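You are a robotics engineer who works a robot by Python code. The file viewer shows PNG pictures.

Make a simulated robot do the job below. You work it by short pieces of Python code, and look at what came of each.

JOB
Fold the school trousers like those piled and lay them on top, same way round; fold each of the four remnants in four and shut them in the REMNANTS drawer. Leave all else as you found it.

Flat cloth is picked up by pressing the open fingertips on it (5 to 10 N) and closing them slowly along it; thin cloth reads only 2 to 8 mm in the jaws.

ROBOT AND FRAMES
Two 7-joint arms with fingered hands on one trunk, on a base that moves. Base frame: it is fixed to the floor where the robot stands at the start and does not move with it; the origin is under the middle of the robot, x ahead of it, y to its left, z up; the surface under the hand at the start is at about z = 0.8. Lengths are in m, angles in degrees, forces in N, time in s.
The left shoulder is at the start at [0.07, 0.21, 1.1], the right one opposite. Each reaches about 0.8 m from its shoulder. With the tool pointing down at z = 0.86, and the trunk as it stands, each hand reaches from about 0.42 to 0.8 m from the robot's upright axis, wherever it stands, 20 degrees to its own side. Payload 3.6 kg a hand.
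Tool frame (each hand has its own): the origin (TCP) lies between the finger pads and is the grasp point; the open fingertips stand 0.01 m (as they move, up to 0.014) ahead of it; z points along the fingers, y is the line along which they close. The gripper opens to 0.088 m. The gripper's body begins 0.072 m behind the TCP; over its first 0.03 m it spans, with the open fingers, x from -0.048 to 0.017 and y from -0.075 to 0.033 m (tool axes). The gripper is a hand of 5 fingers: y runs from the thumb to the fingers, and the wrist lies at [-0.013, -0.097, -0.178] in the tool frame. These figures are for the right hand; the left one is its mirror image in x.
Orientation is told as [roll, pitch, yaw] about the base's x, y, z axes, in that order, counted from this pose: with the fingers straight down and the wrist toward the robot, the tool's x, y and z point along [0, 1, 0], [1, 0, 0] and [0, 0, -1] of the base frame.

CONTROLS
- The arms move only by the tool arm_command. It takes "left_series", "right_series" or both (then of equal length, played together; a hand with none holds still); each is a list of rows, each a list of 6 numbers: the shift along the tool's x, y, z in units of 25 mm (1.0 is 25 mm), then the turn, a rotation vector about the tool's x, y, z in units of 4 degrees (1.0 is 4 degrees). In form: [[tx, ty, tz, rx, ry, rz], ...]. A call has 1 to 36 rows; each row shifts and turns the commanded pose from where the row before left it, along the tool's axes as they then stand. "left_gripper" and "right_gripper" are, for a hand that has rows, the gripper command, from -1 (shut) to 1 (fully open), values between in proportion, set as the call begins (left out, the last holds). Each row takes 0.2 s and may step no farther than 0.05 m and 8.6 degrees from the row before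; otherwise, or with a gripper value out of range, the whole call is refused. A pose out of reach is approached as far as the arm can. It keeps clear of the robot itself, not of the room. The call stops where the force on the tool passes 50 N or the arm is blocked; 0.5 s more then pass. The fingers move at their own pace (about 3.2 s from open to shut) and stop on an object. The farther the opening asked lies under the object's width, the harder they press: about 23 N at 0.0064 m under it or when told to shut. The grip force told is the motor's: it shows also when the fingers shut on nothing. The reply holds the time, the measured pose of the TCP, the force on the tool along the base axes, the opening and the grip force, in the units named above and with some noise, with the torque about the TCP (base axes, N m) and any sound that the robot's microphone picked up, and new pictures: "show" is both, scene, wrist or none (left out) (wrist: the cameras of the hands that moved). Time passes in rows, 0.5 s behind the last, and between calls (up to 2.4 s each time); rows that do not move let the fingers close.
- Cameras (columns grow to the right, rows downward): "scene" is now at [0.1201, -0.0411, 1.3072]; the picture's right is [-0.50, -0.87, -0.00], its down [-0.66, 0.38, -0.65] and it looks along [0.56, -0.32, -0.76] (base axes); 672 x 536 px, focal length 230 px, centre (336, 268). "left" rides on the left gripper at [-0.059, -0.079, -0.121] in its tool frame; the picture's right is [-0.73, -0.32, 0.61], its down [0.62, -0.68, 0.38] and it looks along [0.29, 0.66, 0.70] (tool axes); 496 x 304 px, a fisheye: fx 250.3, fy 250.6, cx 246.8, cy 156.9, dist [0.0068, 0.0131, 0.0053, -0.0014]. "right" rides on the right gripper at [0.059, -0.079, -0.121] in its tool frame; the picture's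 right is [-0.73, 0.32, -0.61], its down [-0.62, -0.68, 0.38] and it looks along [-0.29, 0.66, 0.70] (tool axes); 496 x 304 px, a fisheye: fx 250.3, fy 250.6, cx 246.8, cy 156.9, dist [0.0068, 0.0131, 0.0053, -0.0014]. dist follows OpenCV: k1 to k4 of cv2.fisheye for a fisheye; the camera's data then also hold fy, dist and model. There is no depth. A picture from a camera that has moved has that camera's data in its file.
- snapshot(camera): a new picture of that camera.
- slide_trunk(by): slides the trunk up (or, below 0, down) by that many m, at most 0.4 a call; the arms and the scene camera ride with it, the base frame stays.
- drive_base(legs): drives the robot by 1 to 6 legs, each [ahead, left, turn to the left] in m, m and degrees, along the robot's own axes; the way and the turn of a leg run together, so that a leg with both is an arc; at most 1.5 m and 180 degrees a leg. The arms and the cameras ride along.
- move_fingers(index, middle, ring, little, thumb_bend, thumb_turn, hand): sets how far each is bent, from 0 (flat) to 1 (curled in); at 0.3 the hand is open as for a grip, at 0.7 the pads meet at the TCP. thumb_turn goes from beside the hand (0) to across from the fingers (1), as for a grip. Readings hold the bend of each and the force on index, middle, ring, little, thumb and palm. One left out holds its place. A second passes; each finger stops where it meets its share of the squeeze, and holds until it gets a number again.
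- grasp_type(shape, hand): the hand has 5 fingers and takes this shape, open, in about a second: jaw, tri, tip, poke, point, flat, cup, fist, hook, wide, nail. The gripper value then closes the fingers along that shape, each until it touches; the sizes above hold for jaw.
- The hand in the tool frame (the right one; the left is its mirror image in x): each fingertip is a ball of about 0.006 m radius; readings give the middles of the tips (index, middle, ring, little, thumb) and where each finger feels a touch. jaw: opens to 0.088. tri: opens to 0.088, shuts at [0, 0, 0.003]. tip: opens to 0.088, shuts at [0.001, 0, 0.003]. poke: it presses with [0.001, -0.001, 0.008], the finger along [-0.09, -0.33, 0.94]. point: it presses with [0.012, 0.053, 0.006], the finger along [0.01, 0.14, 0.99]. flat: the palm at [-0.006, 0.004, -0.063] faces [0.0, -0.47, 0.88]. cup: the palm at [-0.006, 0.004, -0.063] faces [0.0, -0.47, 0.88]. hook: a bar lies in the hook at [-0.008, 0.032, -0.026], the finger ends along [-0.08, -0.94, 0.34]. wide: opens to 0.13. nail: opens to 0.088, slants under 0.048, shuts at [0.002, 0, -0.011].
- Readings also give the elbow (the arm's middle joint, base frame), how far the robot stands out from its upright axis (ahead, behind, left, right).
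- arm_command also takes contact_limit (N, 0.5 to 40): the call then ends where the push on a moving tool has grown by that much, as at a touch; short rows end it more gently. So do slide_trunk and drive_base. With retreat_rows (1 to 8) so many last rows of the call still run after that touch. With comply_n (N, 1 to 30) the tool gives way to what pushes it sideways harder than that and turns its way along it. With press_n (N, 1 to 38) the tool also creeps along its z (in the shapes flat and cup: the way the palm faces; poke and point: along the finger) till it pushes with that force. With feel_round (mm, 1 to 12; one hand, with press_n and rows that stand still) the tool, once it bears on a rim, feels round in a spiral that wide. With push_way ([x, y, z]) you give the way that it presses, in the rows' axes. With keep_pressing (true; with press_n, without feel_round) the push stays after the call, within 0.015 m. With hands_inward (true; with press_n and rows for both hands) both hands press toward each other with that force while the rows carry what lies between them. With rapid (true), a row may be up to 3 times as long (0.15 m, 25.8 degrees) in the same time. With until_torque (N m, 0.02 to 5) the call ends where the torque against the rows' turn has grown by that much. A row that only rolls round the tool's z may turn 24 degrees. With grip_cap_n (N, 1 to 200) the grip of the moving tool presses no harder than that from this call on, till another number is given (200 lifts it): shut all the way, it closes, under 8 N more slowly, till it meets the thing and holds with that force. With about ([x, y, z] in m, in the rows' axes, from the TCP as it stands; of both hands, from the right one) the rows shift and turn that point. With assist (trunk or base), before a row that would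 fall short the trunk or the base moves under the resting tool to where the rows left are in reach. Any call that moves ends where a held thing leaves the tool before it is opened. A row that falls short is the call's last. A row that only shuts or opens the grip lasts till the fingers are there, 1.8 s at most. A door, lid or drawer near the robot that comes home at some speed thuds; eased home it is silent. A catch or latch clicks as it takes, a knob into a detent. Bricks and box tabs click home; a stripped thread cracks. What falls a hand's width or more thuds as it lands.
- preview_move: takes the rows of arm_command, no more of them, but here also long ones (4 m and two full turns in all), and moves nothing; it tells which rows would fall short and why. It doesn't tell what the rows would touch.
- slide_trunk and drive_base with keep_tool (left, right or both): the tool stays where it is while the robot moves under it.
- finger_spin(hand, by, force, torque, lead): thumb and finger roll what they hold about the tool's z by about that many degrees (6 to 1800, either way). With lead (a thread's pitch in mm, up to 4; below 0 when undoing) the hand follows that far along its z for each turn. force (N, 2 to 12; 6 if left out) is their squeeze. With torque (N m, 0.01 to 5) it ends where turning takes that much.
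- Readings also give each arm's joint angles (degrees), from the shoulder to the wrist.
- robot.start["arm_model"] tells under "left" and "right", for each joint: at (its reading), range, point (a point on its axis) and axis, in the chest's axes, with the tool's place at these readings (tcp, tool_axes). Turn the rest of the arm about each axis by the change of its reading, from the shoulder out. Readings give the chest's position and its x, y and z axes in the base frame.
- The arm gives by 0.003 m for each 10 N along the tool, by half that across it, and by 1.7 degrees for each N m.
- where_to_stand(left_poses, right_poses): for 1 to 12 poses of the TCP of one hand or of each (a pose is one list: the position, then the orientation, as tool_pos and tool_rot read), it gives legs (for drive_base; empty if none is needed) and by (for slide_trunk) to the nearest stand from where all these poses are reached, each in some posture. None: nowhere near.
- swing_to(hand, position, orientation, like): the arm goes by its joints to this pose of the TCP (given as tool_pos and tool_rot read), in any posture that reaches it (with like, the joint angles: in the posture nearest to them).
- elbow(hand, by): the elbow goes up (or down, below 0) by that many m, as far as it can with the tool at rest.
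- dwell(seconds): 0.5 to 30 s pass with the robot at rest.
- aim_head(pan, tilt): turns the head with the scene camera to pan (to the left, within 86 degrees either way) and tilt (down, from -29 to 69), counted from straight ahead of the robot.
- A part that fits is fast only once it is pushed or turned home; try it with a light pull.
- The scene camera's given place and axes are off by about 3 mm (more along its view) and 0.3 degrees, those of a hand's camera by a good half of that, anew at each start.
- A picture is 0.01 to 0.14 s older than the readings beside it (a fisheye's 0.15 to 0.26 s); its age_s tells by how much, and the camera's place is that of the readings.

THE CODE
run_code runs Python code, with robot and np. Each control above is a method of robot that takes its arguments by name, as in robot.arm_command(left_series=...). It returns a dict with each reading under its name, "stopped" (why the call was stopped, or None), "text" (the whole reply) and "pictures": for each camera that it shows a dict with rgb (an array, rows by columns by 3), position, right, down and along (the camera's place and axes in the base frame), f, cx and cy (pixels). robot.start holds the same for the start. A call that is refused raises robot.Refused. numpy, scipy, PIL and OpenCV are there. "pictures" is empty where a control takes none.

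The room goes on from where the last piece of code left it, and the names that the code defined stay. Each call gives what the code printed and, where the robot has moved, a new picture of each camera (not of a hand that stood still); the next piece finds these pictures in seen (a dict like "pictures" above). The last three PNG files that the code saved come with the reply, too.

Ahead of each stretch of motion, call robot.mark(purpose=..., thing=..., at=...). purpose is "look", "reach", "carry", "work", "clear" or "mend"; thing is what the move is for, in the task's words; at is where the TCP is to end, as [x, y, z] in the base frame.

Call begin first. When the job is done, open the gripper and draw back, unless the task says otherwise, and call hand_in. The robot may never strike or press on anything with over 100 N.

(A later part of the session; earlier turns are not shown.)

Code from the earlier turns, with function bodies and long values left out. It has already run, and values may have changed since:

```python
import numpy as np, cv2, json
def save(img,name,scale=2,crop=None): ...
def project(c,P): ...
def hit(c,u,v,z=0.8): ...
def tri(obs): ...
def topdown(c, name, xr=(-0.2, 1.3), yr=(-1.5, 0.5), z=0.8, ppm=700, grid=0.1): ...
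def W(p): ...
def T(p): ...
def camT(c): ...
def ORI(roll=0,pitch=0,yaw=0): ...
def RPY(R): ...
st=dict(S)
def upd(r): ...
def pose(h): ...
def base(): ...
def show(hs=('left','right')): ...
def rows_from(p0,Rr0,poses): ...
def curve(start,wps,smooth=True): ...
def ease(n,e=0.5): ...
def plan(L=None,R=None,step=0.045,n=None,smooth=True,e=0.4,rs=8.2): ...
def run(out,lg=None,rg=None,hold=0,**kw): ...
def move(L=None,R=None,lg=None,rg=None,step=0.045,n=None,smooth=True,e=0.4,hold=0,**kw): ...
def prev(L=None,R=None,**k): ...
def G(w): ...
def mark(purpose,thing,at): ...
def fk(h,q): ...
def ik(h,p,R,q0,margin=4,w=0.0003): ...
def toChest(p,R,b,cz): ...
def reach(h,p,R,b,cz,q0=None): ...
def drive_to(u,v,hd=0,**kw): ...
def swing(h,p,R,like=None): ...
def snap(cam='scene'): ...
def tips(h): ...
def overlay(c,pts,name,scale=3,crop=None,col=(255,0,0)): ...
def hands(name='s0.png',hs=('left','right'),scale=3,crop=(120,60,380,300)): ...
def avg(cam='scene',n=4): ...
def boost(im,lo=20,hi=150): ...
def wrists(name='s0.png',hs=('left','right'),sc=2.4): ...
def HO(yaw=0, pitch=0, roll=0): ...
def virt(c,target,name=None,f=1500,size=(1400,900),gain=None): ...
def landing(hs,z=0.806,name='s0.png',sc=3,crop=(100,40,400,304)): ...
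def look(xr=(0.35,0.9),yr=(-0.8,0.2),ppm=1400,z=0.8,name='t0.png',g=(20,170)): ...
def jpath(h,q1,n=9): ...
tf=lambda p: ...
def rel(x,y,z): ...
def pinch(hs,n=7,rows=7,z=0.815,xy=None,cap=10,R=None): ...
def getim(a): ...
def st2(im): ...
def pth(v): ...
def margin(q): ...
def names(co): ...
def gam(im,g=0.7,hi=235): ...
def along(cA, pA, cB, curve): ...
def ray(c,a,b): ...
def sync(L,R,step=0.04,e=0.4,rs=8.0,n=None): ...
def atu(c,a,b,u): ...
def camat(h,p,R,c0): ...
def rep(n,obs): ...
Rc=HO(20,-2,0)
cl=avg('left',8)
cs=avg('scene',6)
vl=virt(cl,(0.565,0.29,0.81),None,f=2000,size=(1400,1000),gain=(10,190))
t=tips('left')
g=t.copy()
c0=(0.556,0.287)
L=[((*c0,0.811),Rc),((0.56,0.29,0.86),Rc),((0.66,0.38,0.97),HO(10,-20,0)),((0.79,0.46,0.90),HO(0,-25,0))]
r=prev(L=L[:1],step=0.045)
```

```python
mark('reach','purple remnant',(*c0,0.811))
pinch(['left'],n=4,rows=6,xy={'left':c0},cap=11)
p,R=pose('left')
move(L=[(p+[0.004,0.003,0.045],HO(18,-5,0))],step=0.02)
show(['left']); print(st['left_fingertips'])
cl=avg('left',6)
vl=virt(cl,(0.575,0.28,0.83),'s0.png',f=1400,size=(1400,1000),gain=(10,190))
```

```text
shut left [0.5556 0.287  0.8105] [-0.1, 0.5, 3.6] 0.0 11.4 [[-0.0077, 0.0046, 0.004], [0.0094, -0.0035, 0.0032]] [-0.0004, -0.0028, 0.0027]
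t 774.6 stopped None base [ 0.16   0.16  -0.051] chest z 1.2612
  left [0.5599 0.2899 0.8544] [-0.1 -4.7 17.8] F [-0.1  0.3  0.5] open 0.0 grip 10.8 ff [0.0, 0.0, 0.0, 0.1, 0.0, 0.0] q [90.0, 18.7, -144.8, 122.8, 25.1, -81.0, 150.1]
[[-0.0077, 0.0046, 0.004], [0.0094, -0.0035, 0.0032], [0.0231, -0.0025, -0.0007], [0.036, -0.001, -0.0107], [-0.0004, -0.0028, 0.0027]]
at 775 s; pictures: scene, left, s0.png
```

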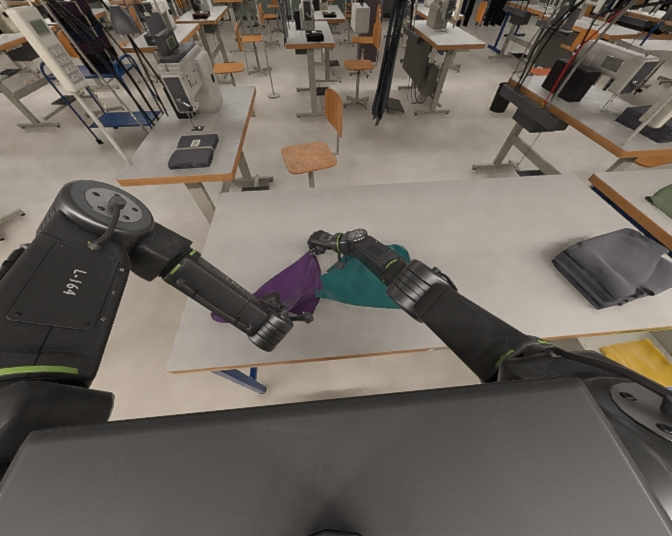

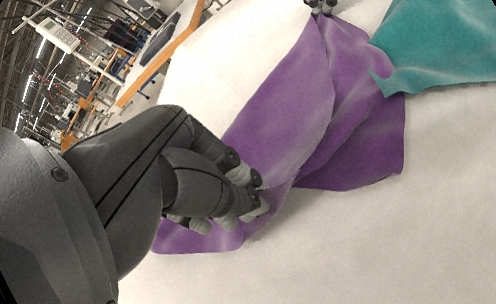

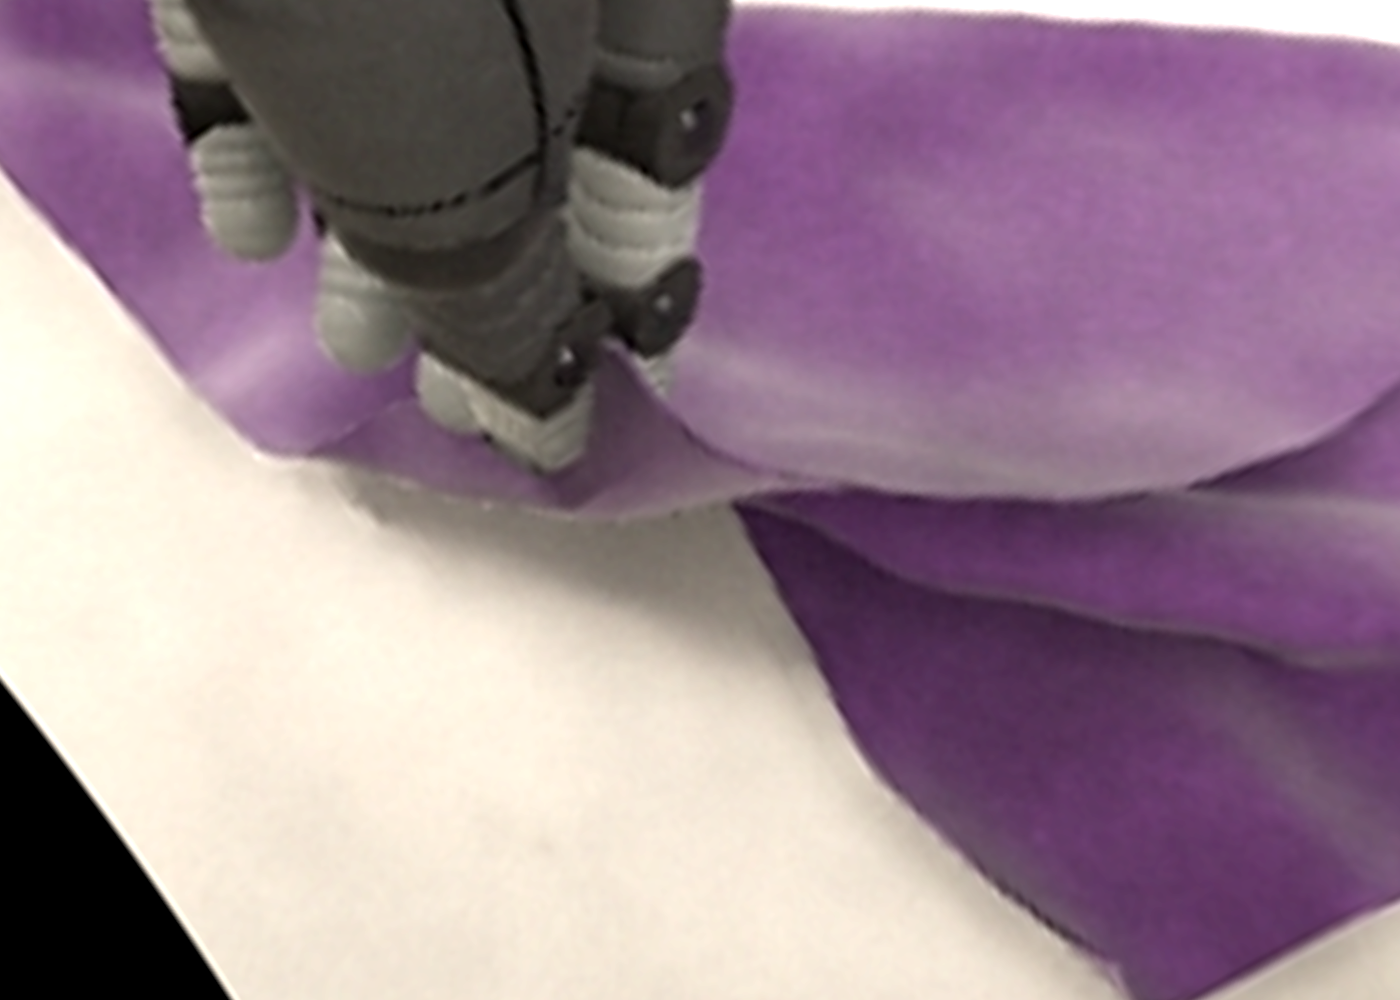

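```python
L=[((0.61,0.325,0.935),HO(14,-14,0)),((0.69,0.39,0.985),HO(6,-28,0)),((0.71,0.445,1.03),HO(0,-38,0))]
R=[((0.795,0.198,0.84),HO(59,-29,0)),((0.765,0.197,0.92),HO(54,-33,0)),((0.71,0.195,1.03),HO(45,-40,0))]
out,ok=sync(L,R,0.03)
if ok:
    mark('work','purple remnant',L[-1][0])
    run(out,hold=2)
show()
cs=avg('scene',4)
vs=virt(cs,(0.66,0.25,0.90),'s0.png',f=1500,size=(1400,1000),gain=(10,170))
wrists('s1.png')
```

```text
16 rows; dist [0.257 0.255 0.252 0.248 0.245 0.239 0.229 0.22  0.216 0.218 0.222 0.226
 0.232 0.238 0.244 0.25 ] every row is in reach
t 781.8 stopped None base [ 0.16   0.16  -0.051] chest z 1.2614
  left [0.7098 0.4449 1.0304] [ -0.2 -38.1   0.1] F [-1.  -2.   0.8] open 0.0 grip 11.1 ff [0.0, 0.1, 0.1, 0.0, 0.0, 0.0] q [93.2, 70.6, -124.8, 122.3, -19.0, -53.0, 113.1]
  right [0.71   0.1942 1.0314] [  0.7 -40.   44.7] F [ 0.3  0.9 -0.6] open 0.0 grip 10.2 ff [0.0, 0.0, 0.0, 0.1, 0.0, 0.0] q [31.3, 24.8, -45.1, 107.7, 29.2, -33.6, 12.1]
at 782 s; pictures: scene, right, left, s0.png, s1.png
```

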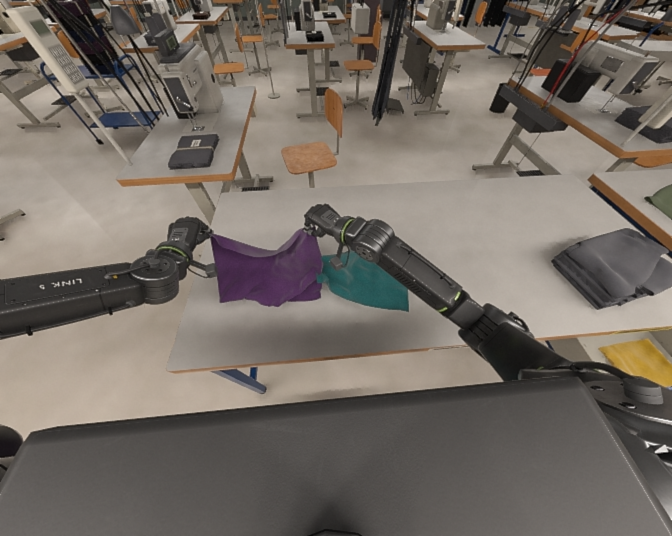

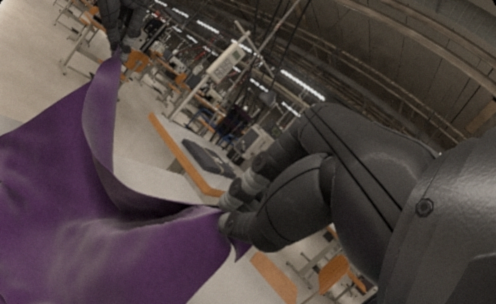

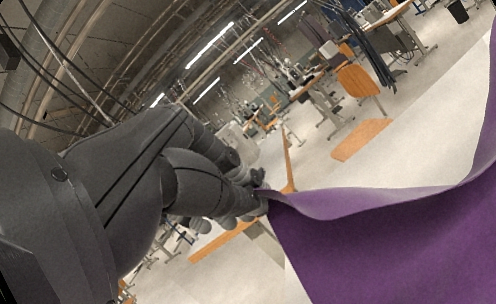

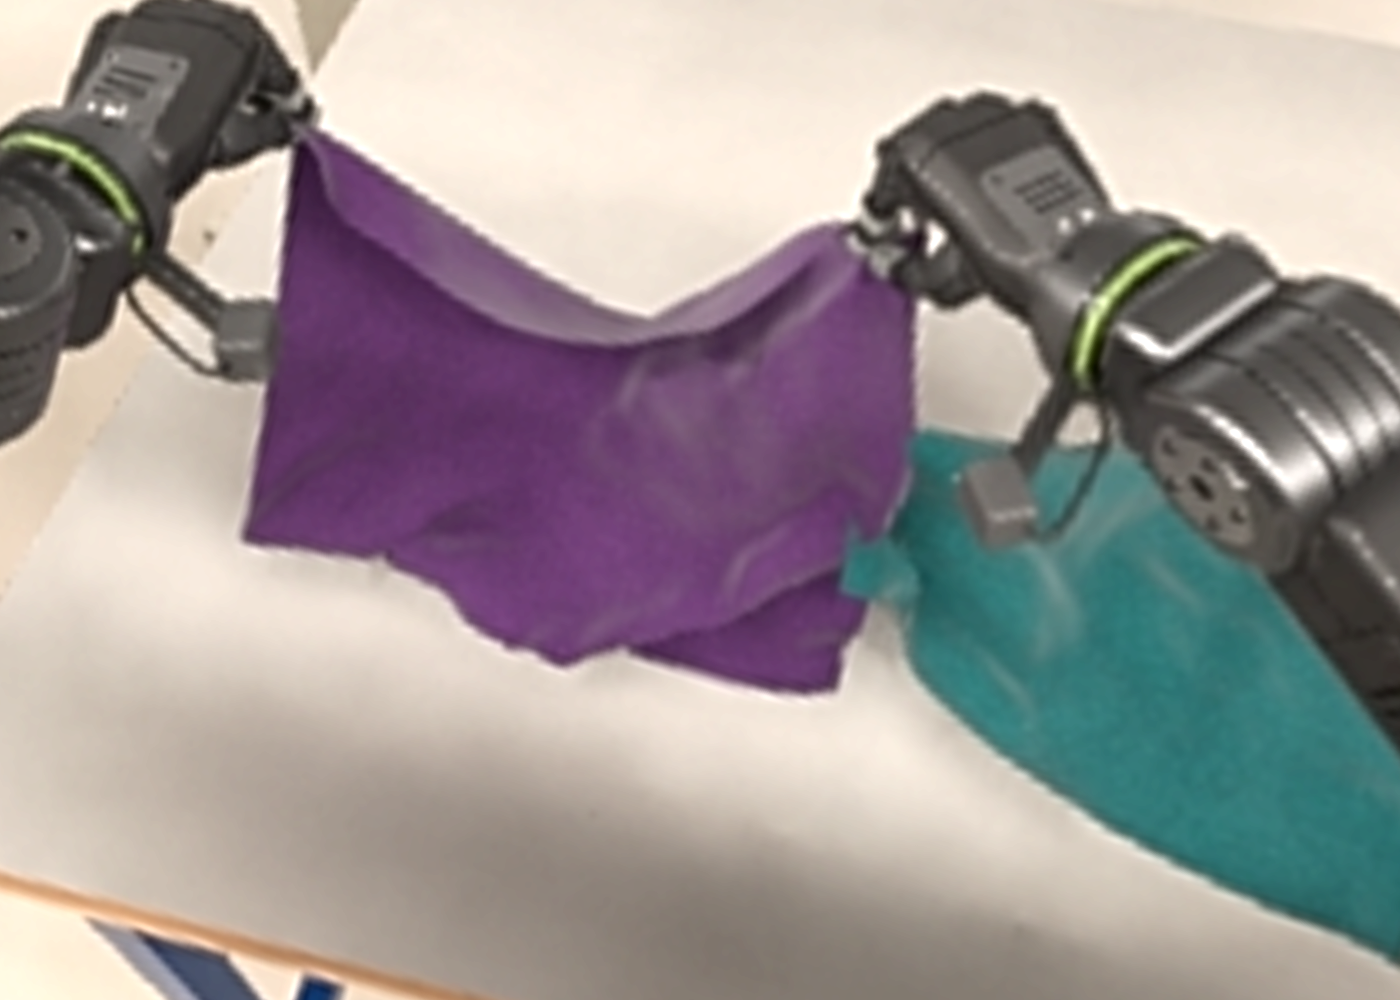

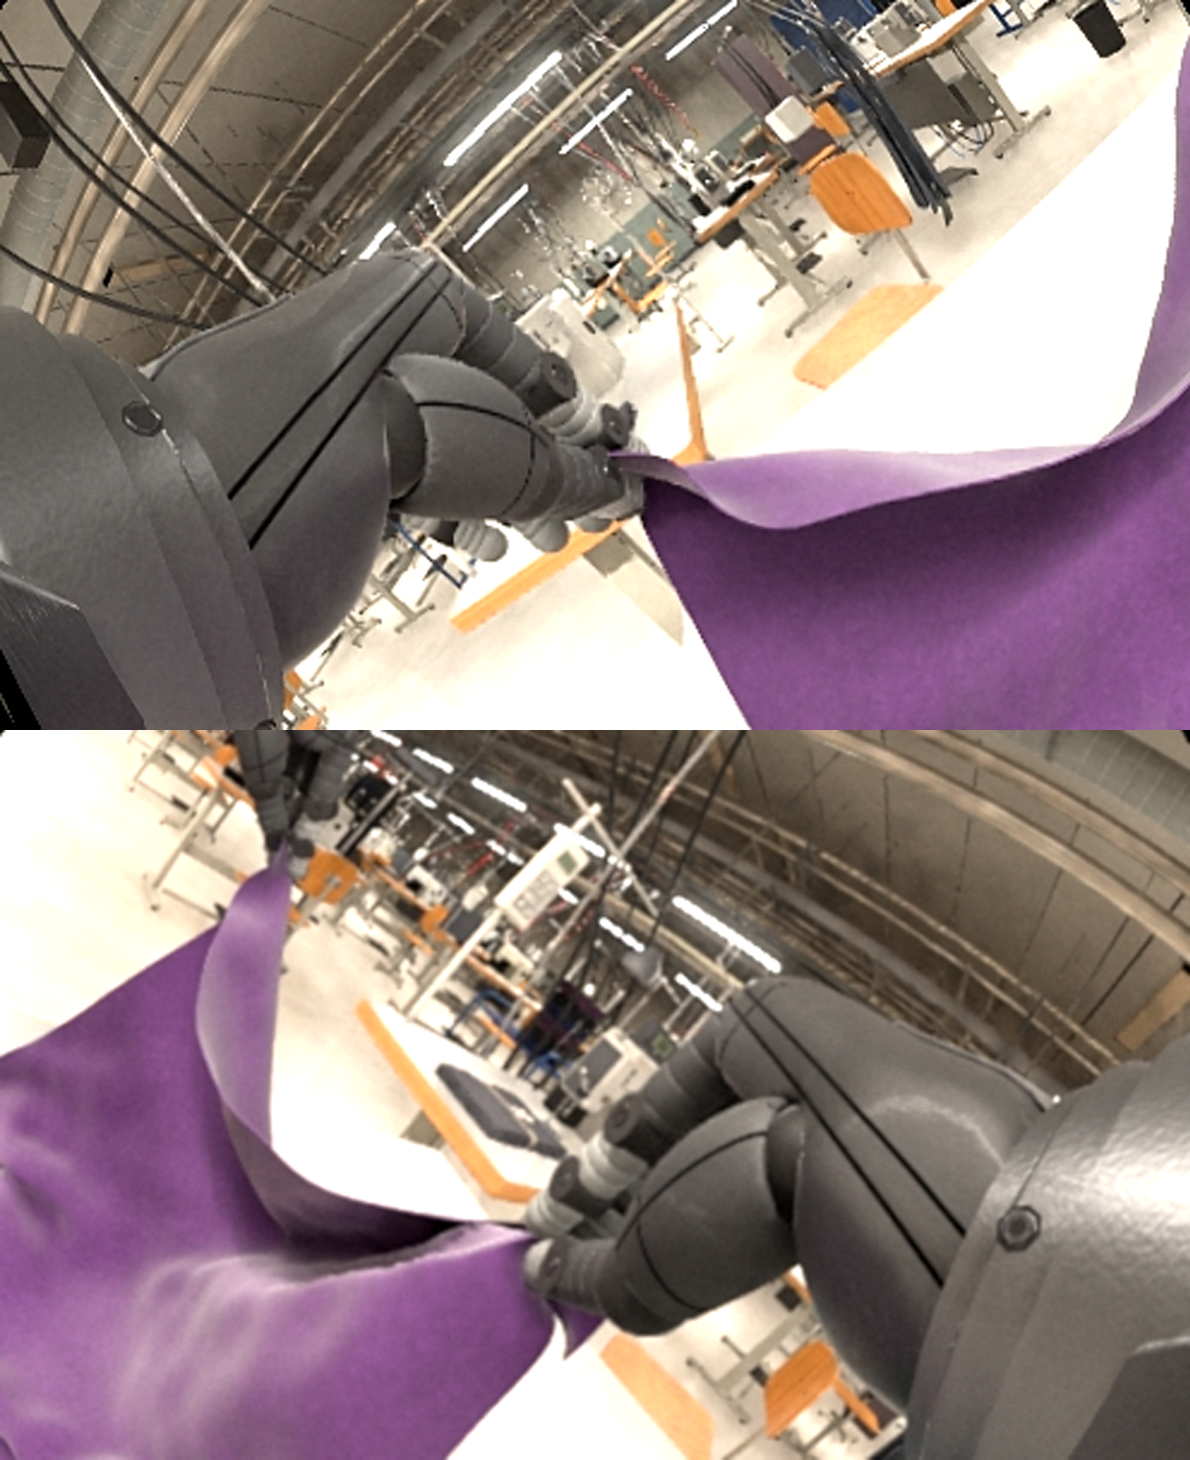

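```python
mark('work','purple remnant',(0.58,0.467,1.06))
upd(robot.elbow(hand='left',by=-0.25)); show(['left'])
L=[((0.65,0.468,1.06),HO(-5,-42,0))]
R=[((0.65,0.195,1.06),HO(45,-42,0))]
out,ok=sync(L,R,0.025)
if ok:
    run(out)
    b=base(); drive_to(b[0]-0.07,b[1],0)
show()
cs=avg('scene',2); cs=avg('scene',4)
vs=virt(cs,(0.58,0.27,0.90),'s0.png',f=1600,size=(1400,1000),gain=(10,170))
wrists('s1.png')
```

```text
t 784.6 stopped None base [ 0.16   0.16  -0.051] chest z 1.2619
  left [0.7096 0.4449 1.0306] [ -0.2 -38.1   0.1] F [-0.8 -1.8  0.8] open 0.0 grip 10.8 ff [0.0, 0.0, 0.0, 0.1, 0.1, 0.1] q [2.1, 43.7, -9.6, 122.2, 3.3, -44.3, 42.2]
4 rows; dist [0.256 0.262 0.268 0.273] every row is in reach
t 788.0 stopped None base [0.088 0.161 0.149] chest z 1.2619
  left [0.5797 0.4683 1.0605] [  0.1 -42.   -4.9] F [-1.4 -1.7  0.2] open 0.0 grip 10.9 ff [0.0, 0.1, 0.0, 0.1, 0.0, 0.0] q [-18.7, 52.1, 7.7, 132.6, 8.1, -34.3, 44.8]
  right [0.5799 0.1959 1.0601] [ -0.2 -41.7  45.3] F [ 0.5  1.6 -0.7] open 0.0 grip 9.5 ff [0.0, 0.0, 0.0, 0.0, 0.0, 0.0] q [23.7, 25.4, -42.0, 122.9, 21.0, -41.5, 16.5]
at 791 s; pictures: scene, right, left, s0.png, s1.png
```

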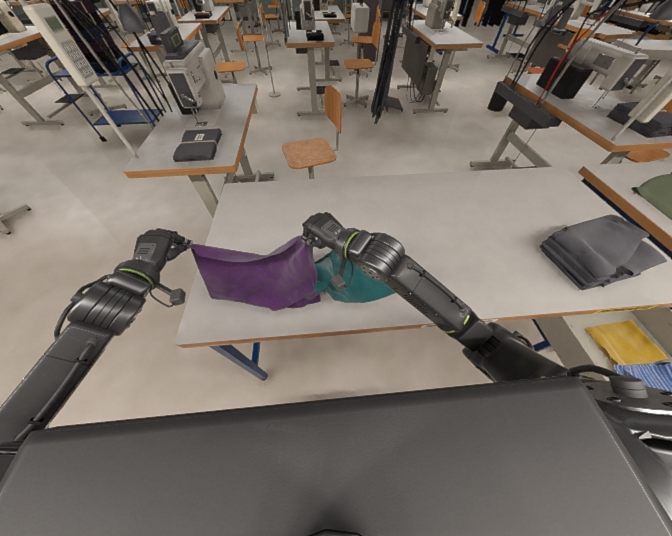

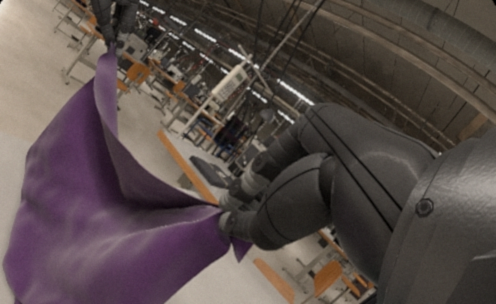

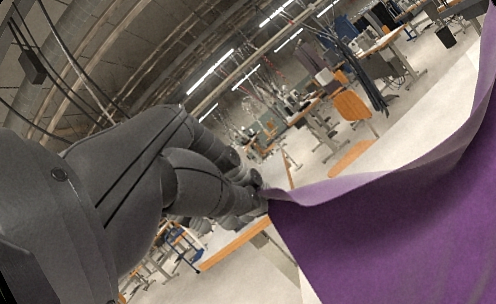

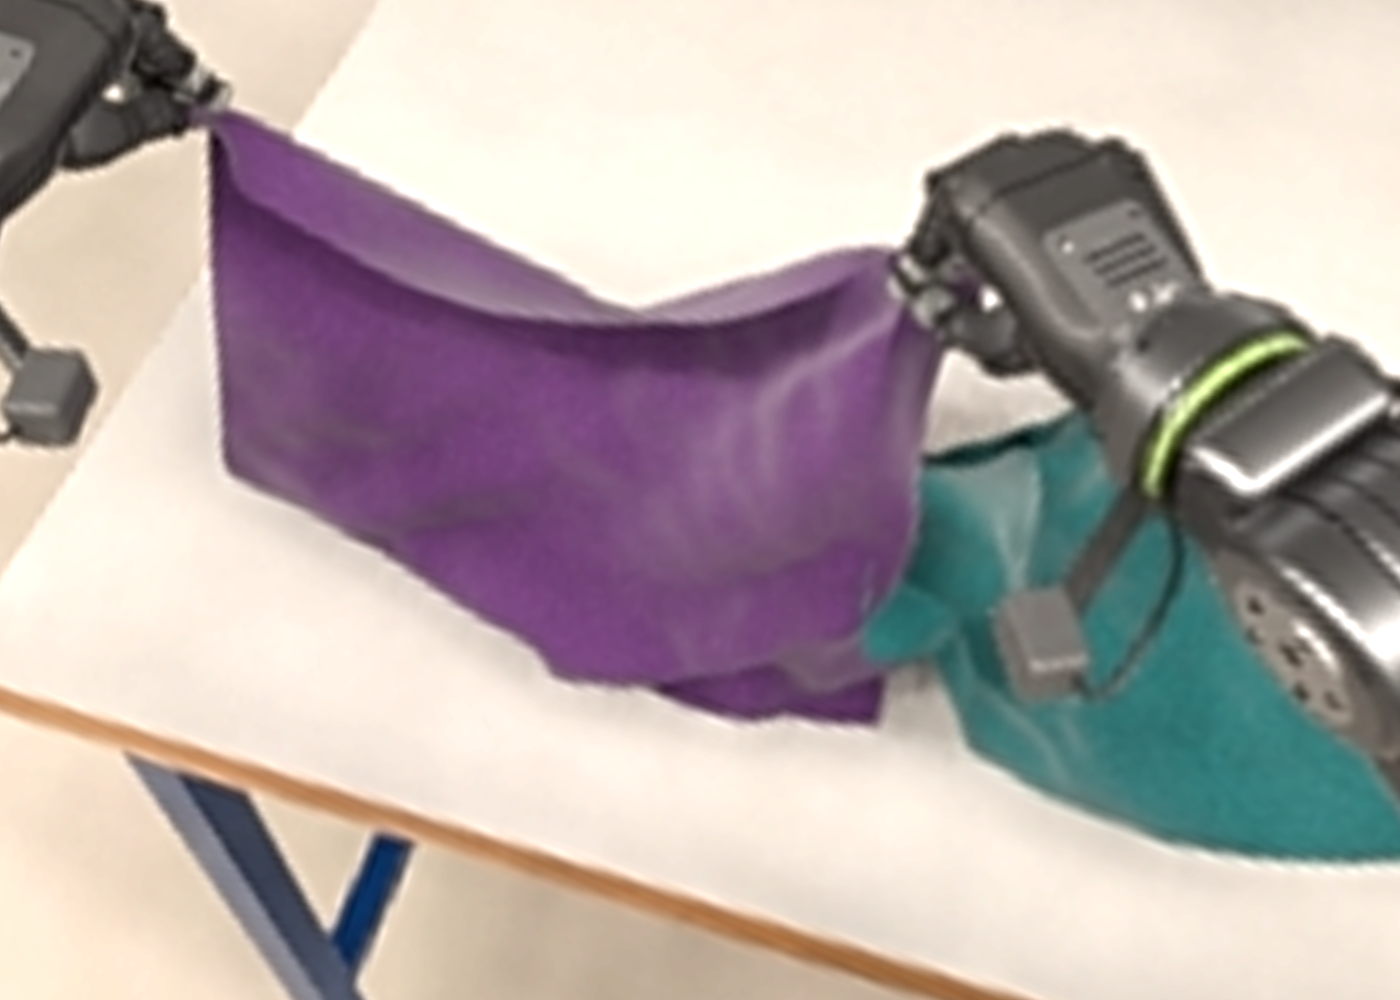

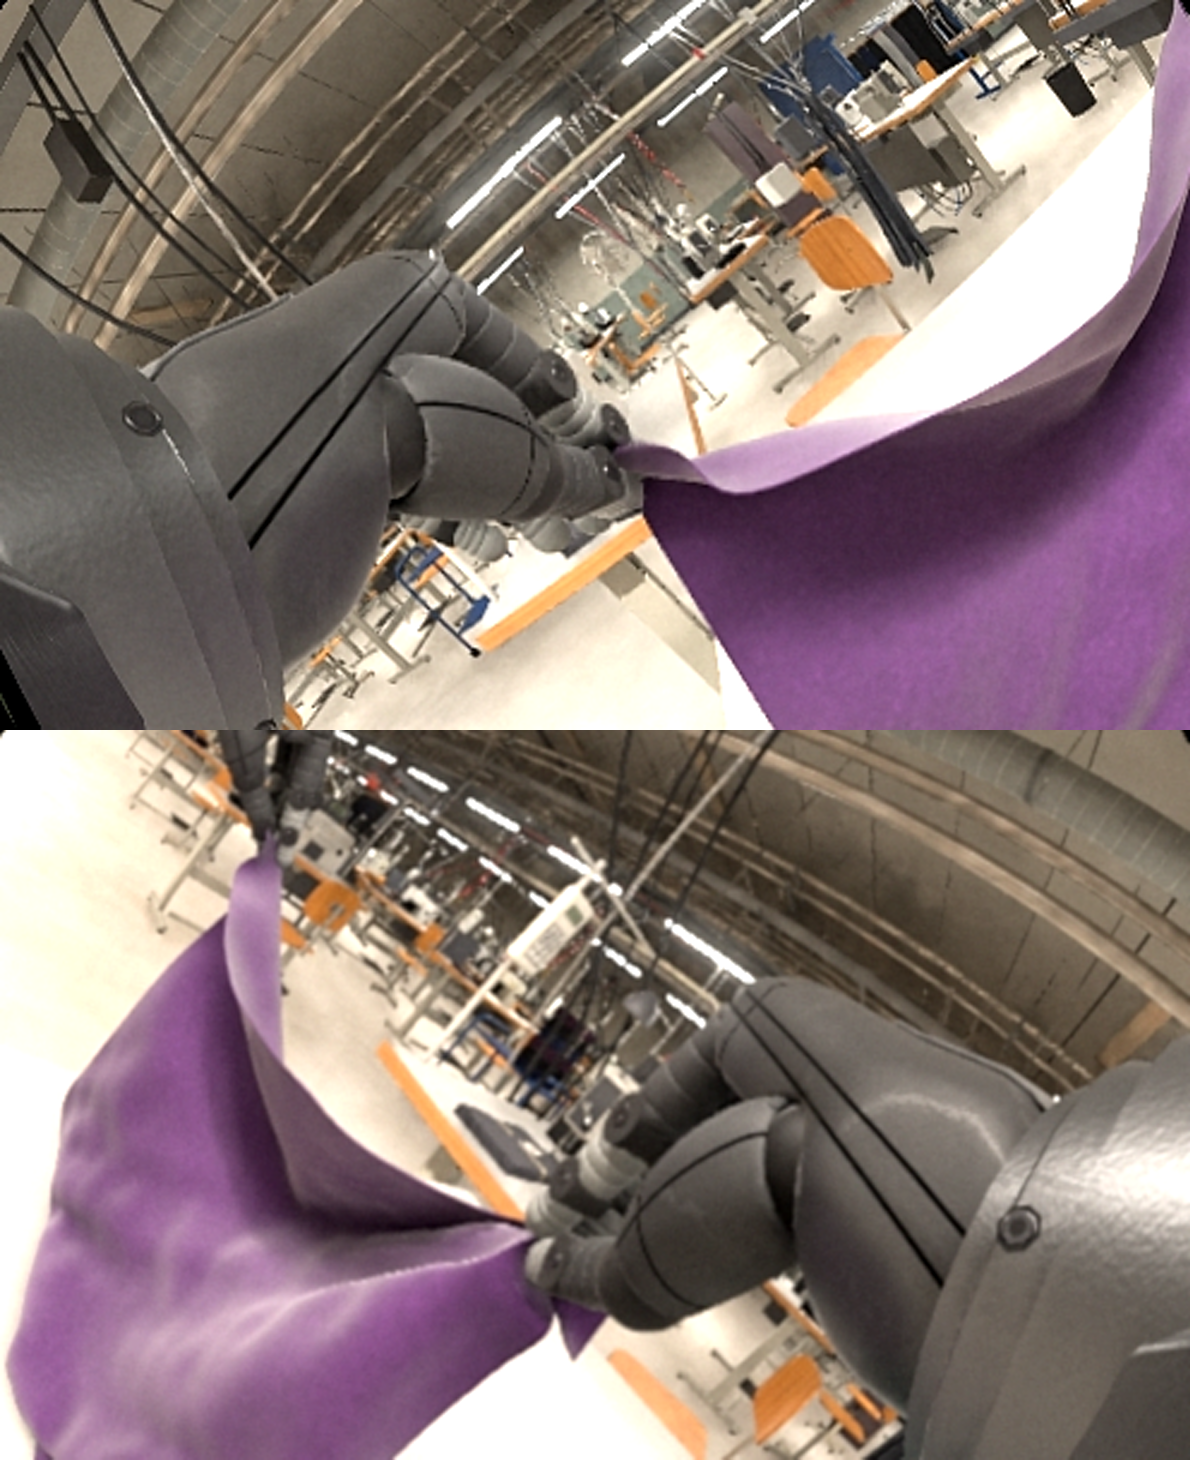

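```python
cl=avg('left',4); cr=avg('right',4)
vr=virt(cr,(0.58,0.33,0.97),'s0.png',f=900,size=(1400,1100),gain=(5,140))
vl=virt(cl,(0.58,0.33,1.0),'s1.png',f=600,size=(1400,1100),gain=(5,190))
for z in (0.803,0.82,0.84):
    print(z,[hit(vs,*q,z).round(3) for q in [(225,470),(400,555),(555,678),(660,690),(740,720),(880,722)]])
```

```text
0.803 [array([0.589, 0.524, 0.803]), array([0.569, 0.42 , 0.803]), array([0.528, 0.324, 0.803]), array([0.536, 0.276, 0.803]), array([0.533, 0.236, 0.803]), array([0.551, 0.175, 0.803])]
0.82 [array([0.579, 0.515, 0.82 ]), array([0.559, 0.413, 0.82 ]), array([0.52, 0.32, 0.82]), array([0.528, 0.273, 0.82 ]), array([0.525, 0.234, 0.82 ]), array([0.542, 0.174, 0.82 ])]
0.84 [array([0.568, 0.504, 0.84 ]), array([0.549, 0.405, 0.84 ]), array([0.51 , 0.315, 0.84 ]), array([0.518, 0.269, 0.84 ]), array([0.515, 0.232, 0.84 ]), array([0.532, 0.174, 0.84 ])]
at 794 s; pictures: s0.png, s1.png
```

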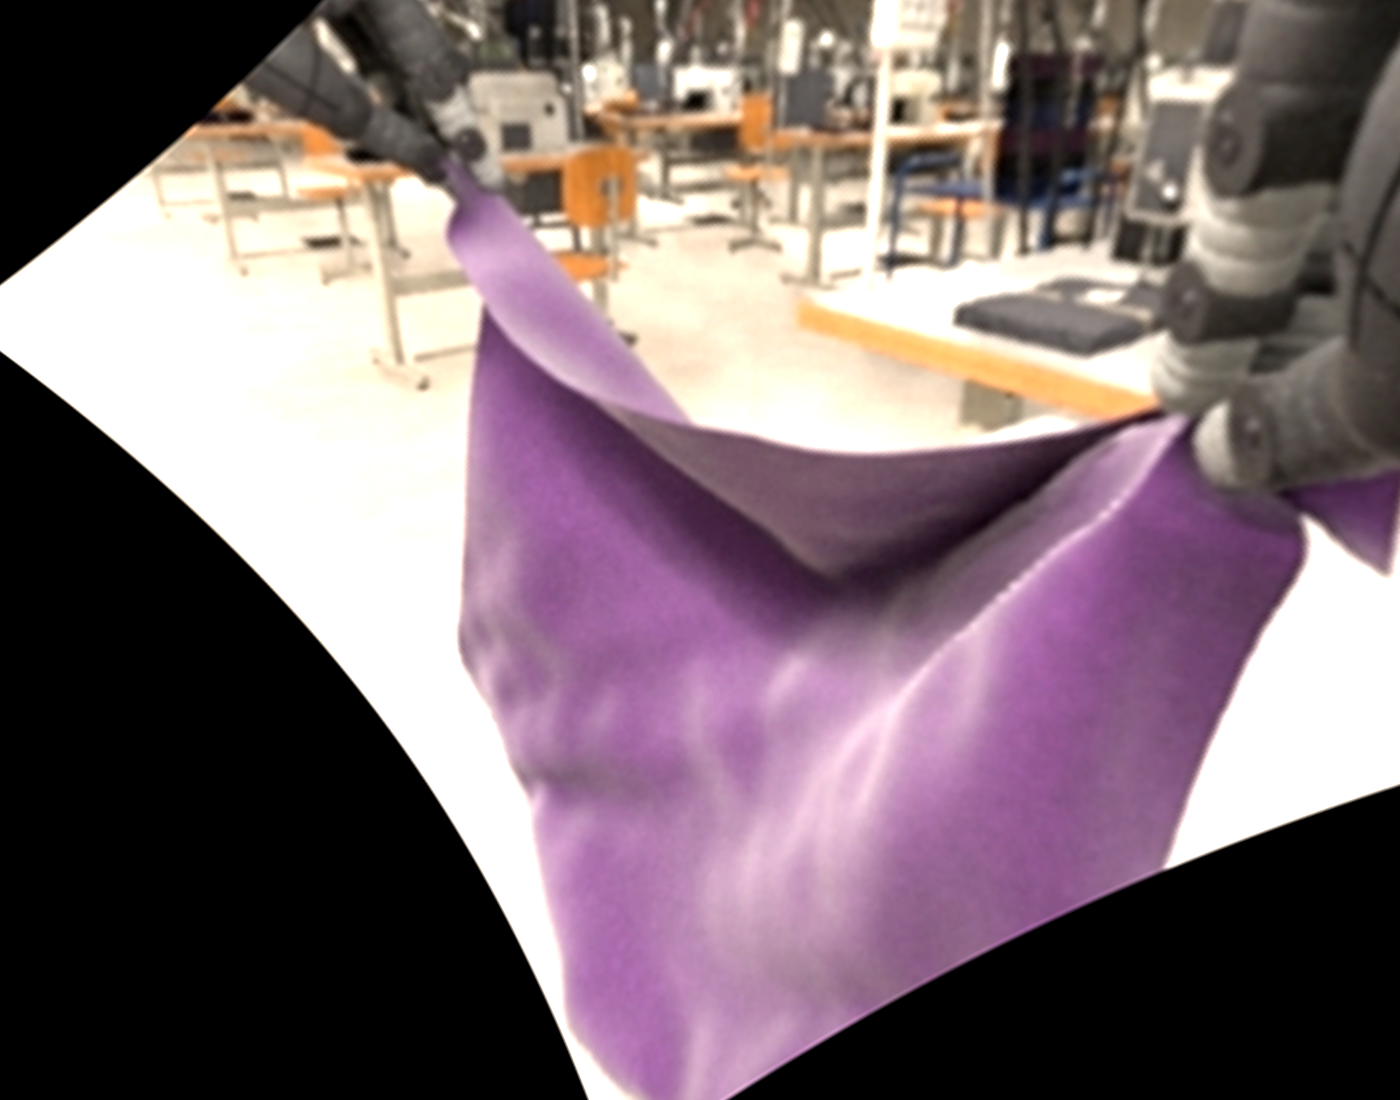

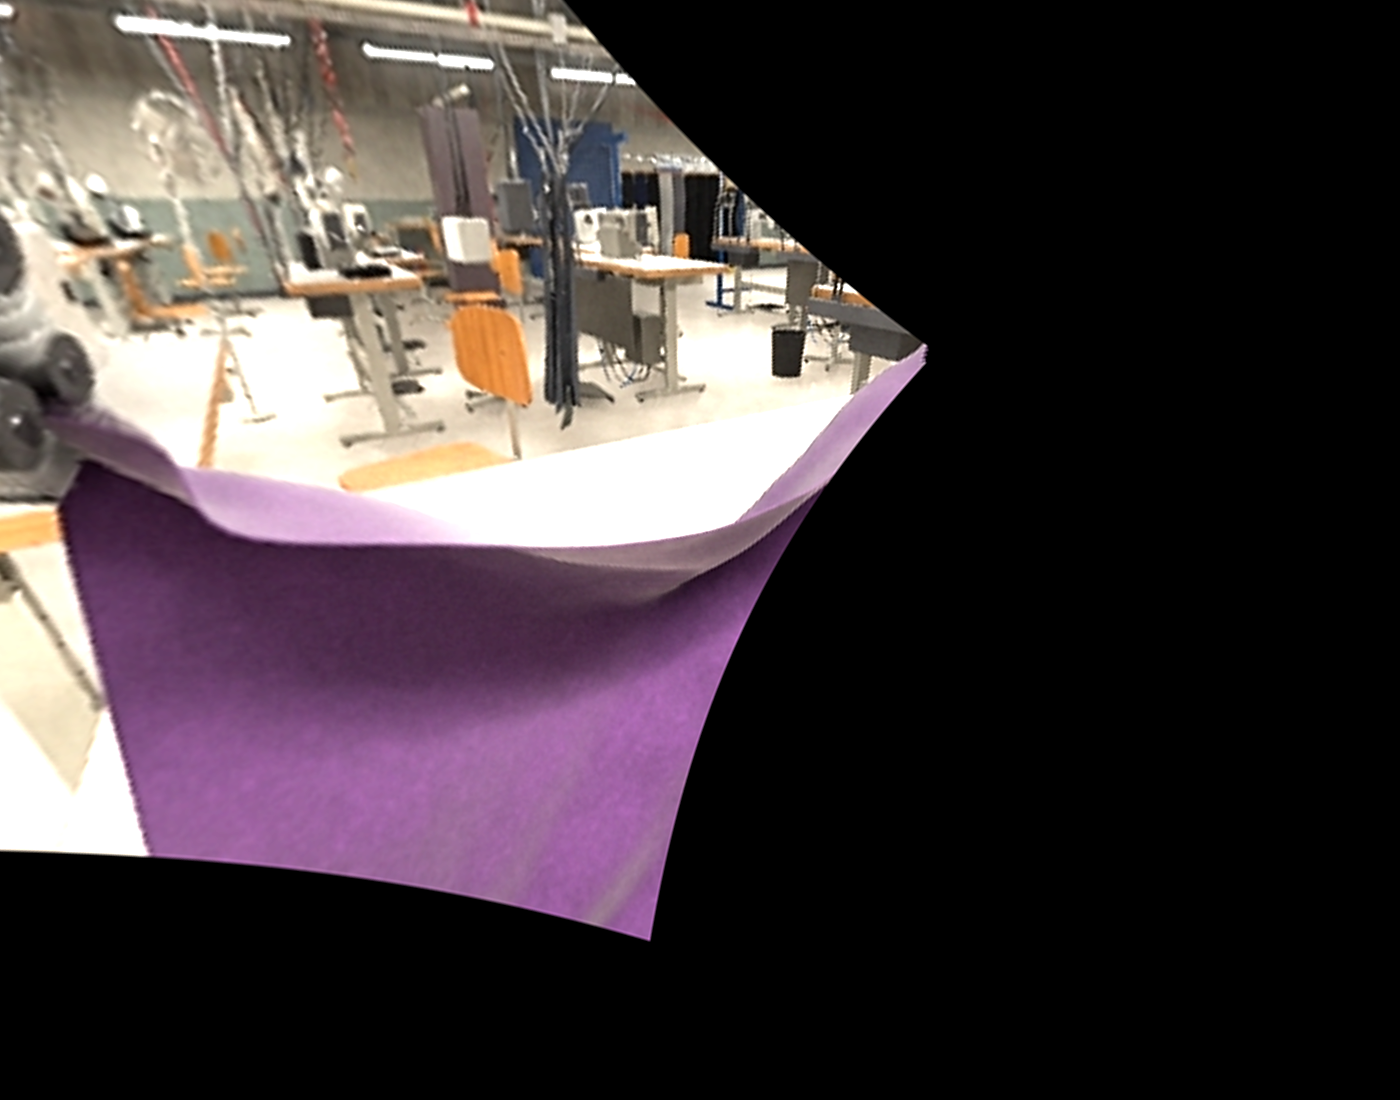

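```python
hem=[(215,125),(235,195),(330,245),(450,295),(560,320),(680,325),(780,305),(860,270),(890,255)]
P=[pose('left')[0]]
for q in [(450,230),(500,325),(590,395),(690,425),(850,452),(1000,442)]:
    b=along(vr,q,vs,hem); print(q,b); P.append(b[1])
P.append(pose('right')[0]); P=np.array(P); print(np.linalg.norm(np.diff(P,axis=0),axis=1).sum())
print('B',tri([(vs,225,470),(vr,462,655)]))
print('kink',tri([(vs,400,550),(vr,532,790)]), tri([(vs,555,678),(vr,570,1025)]))
```

```text
(450, 230) (np.float64(4.0), array([0.5579, 0.4382, 1.0499]), array([235., 195.]))
(500, 325) (np.float64(20.4), array([0.5647, 0.4156, 1.024 ]), array([318., 239.]))
(590, 395) (np.float64(0.0), array([0.6442, 0.5079, 0.957 ]), array([231., 180.]))
(690, 425) (np.float64(1.2), array([0.5647, 0.313 , 1.018 ]), array([575., 321.]))
(850, 452) (np.float64(2.2), array([0.5748, 0.2678, 1.0229]), array([701., 321.]))
(1000, 442) (np.float64(1.1), array([0.5853, 0.238 , 1.0324]), array([790., 301.]))
0.5620627191947225
B (array([0.56216246, 0.49974422, 0.84549401]), [array([-0.8,  4.7]), array([ 3.2, -3.5])])
kink (array([0.55192877, 0.40747967, 0.83408386]), [array([-0.4,  4.6]), array([ 3.2, -4.3])]) (array([0.51959316, 0.31966611, 0.81484573]), [array([0.9, 5.5]), array([ 3.3, -7.8])])
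at 794 s; pictures: none, as the robot has not moved
```

```python
pts=[(0.592,1.035),(0.63,0.985),(0.70,0.925),(0.782,0.872)]
L=[((u,0.488,z),HO(-5,-42,0)) for u,z in pts]
R=[((u,0.197,z),HO(45,-42,0)) for u,z in pts]
out,ok=sync(L,R,0.03)
if ok:
    mark('work','purple remnant',L[-1][0])
    run(out,hold=1)
show()
cs=look(xr=(0.45,0.95),yr=(-0.2,0.6),ppm=1700,z=0.803,name='s0.png',g=(10,160))
wrists('s1.png')
```

```text
12 rows; dist [0.284 0.291 0.291 0.291 0.291 0.291 0.291 0.291 0.291 0.291 0.291 0.291] every row is in reach
t 799.7 stopped None base [0.088 0.161 0.149] chest z 1.2619
  left [0.7825 0.4878 0.8714] [  0. -42.  -5.] F [-1.7 -1.3  1.2] open 0.0 grip 11.1 ff [0.0, 0.0, 0.1, 0.0, 0.1, 0.1] q [28.9, 29.5, -27.2, 55.0, 3.5, 4.3, 34.5]
  right [0.784  0.1973 0.8706] [  0.2 -42.   44.7] F [-0.4  1.  -1.1] open 0.0 grip 9.9 ff [0.0, 0.0, 0.0, 0.0, 0.1, 0.0] q [58.3, -0.9, -98.3, 18.5, 38.0, 29.5, 39.8]
at 802 s; pictures: scene, right, left, s0.png, s1.png
```

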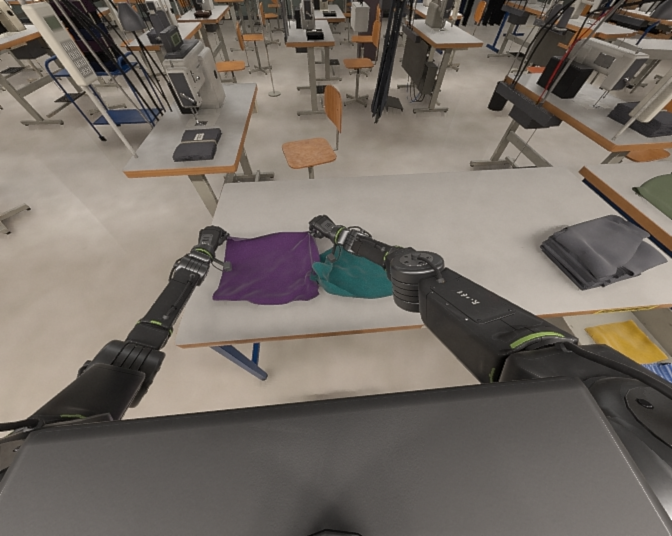

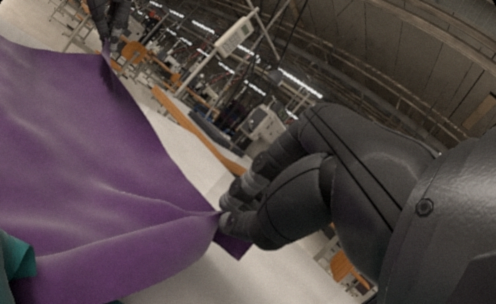

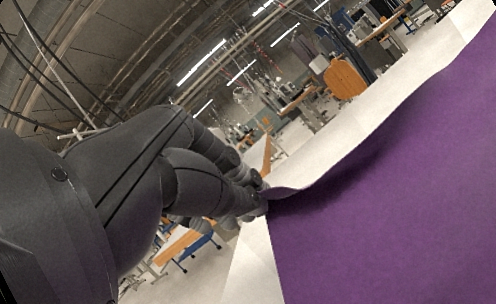

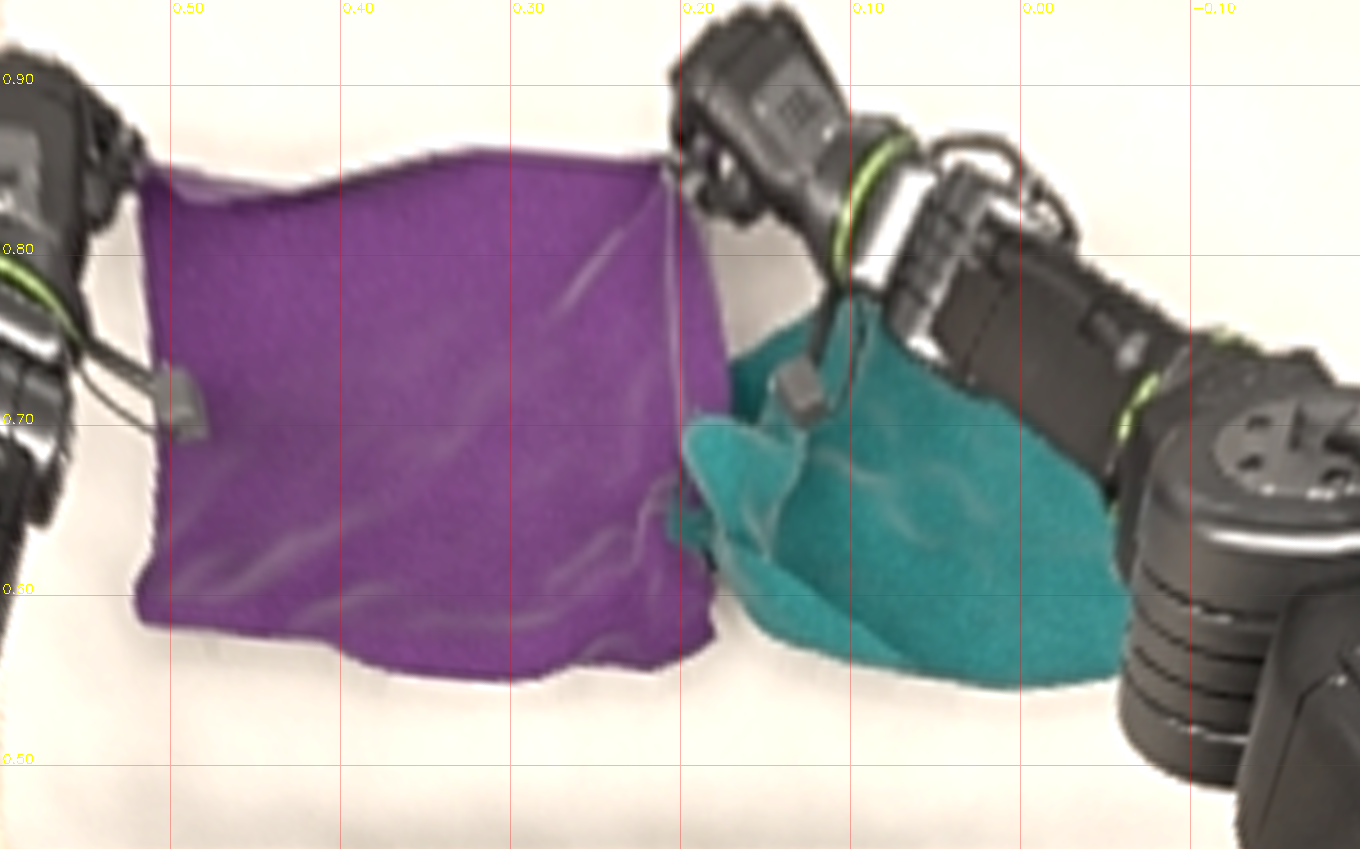

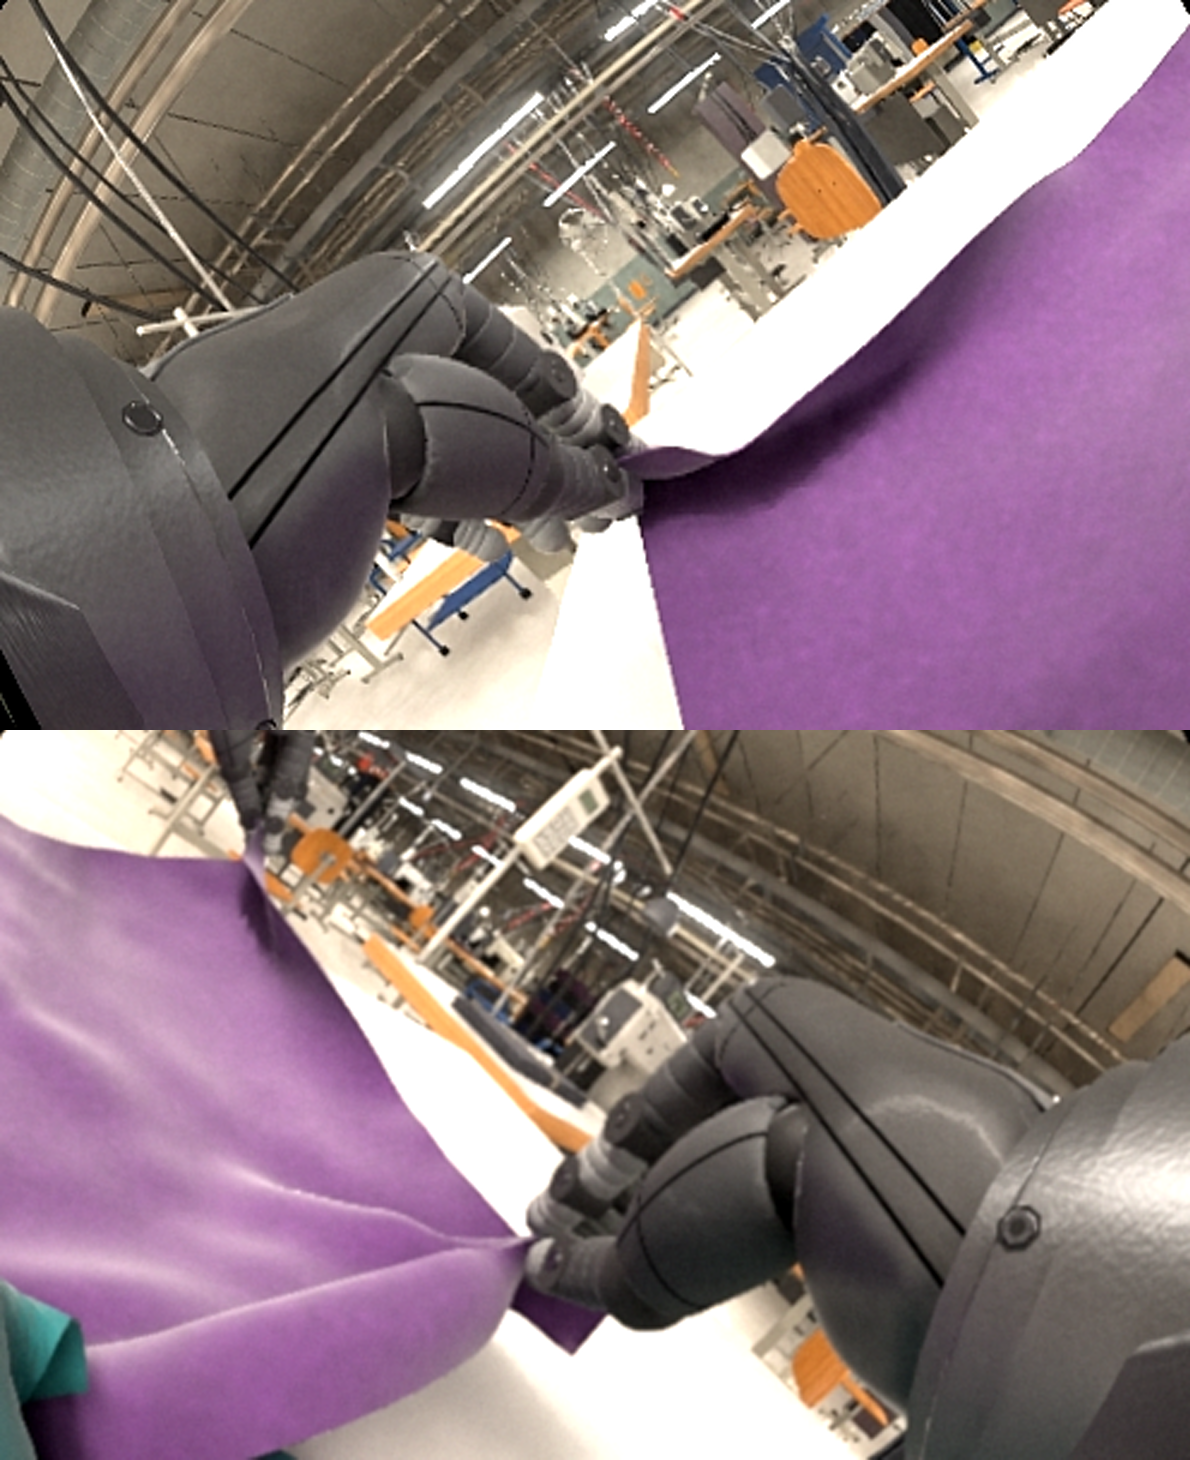

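```python
cs=avg('scene',12)
vs=virt(cs,(0.62,0.33,0.81),'s0.png',f=3000,size=(1500,900),gain=(10,130))
vs2=virt(cs,(0.66,0.12,0.81),'s1.png',f=3600,size=(1400,1000),gain=(10,150))
for q in [(0.583,0.515),(0.55,0.32)]: print(project(vs,[*q,0.803]))
```

```text
[ 70.56993116 343.9560401 ]
[675.97918199 690.38829592]
at 806 s; pictures: s0.png, s1.png
```

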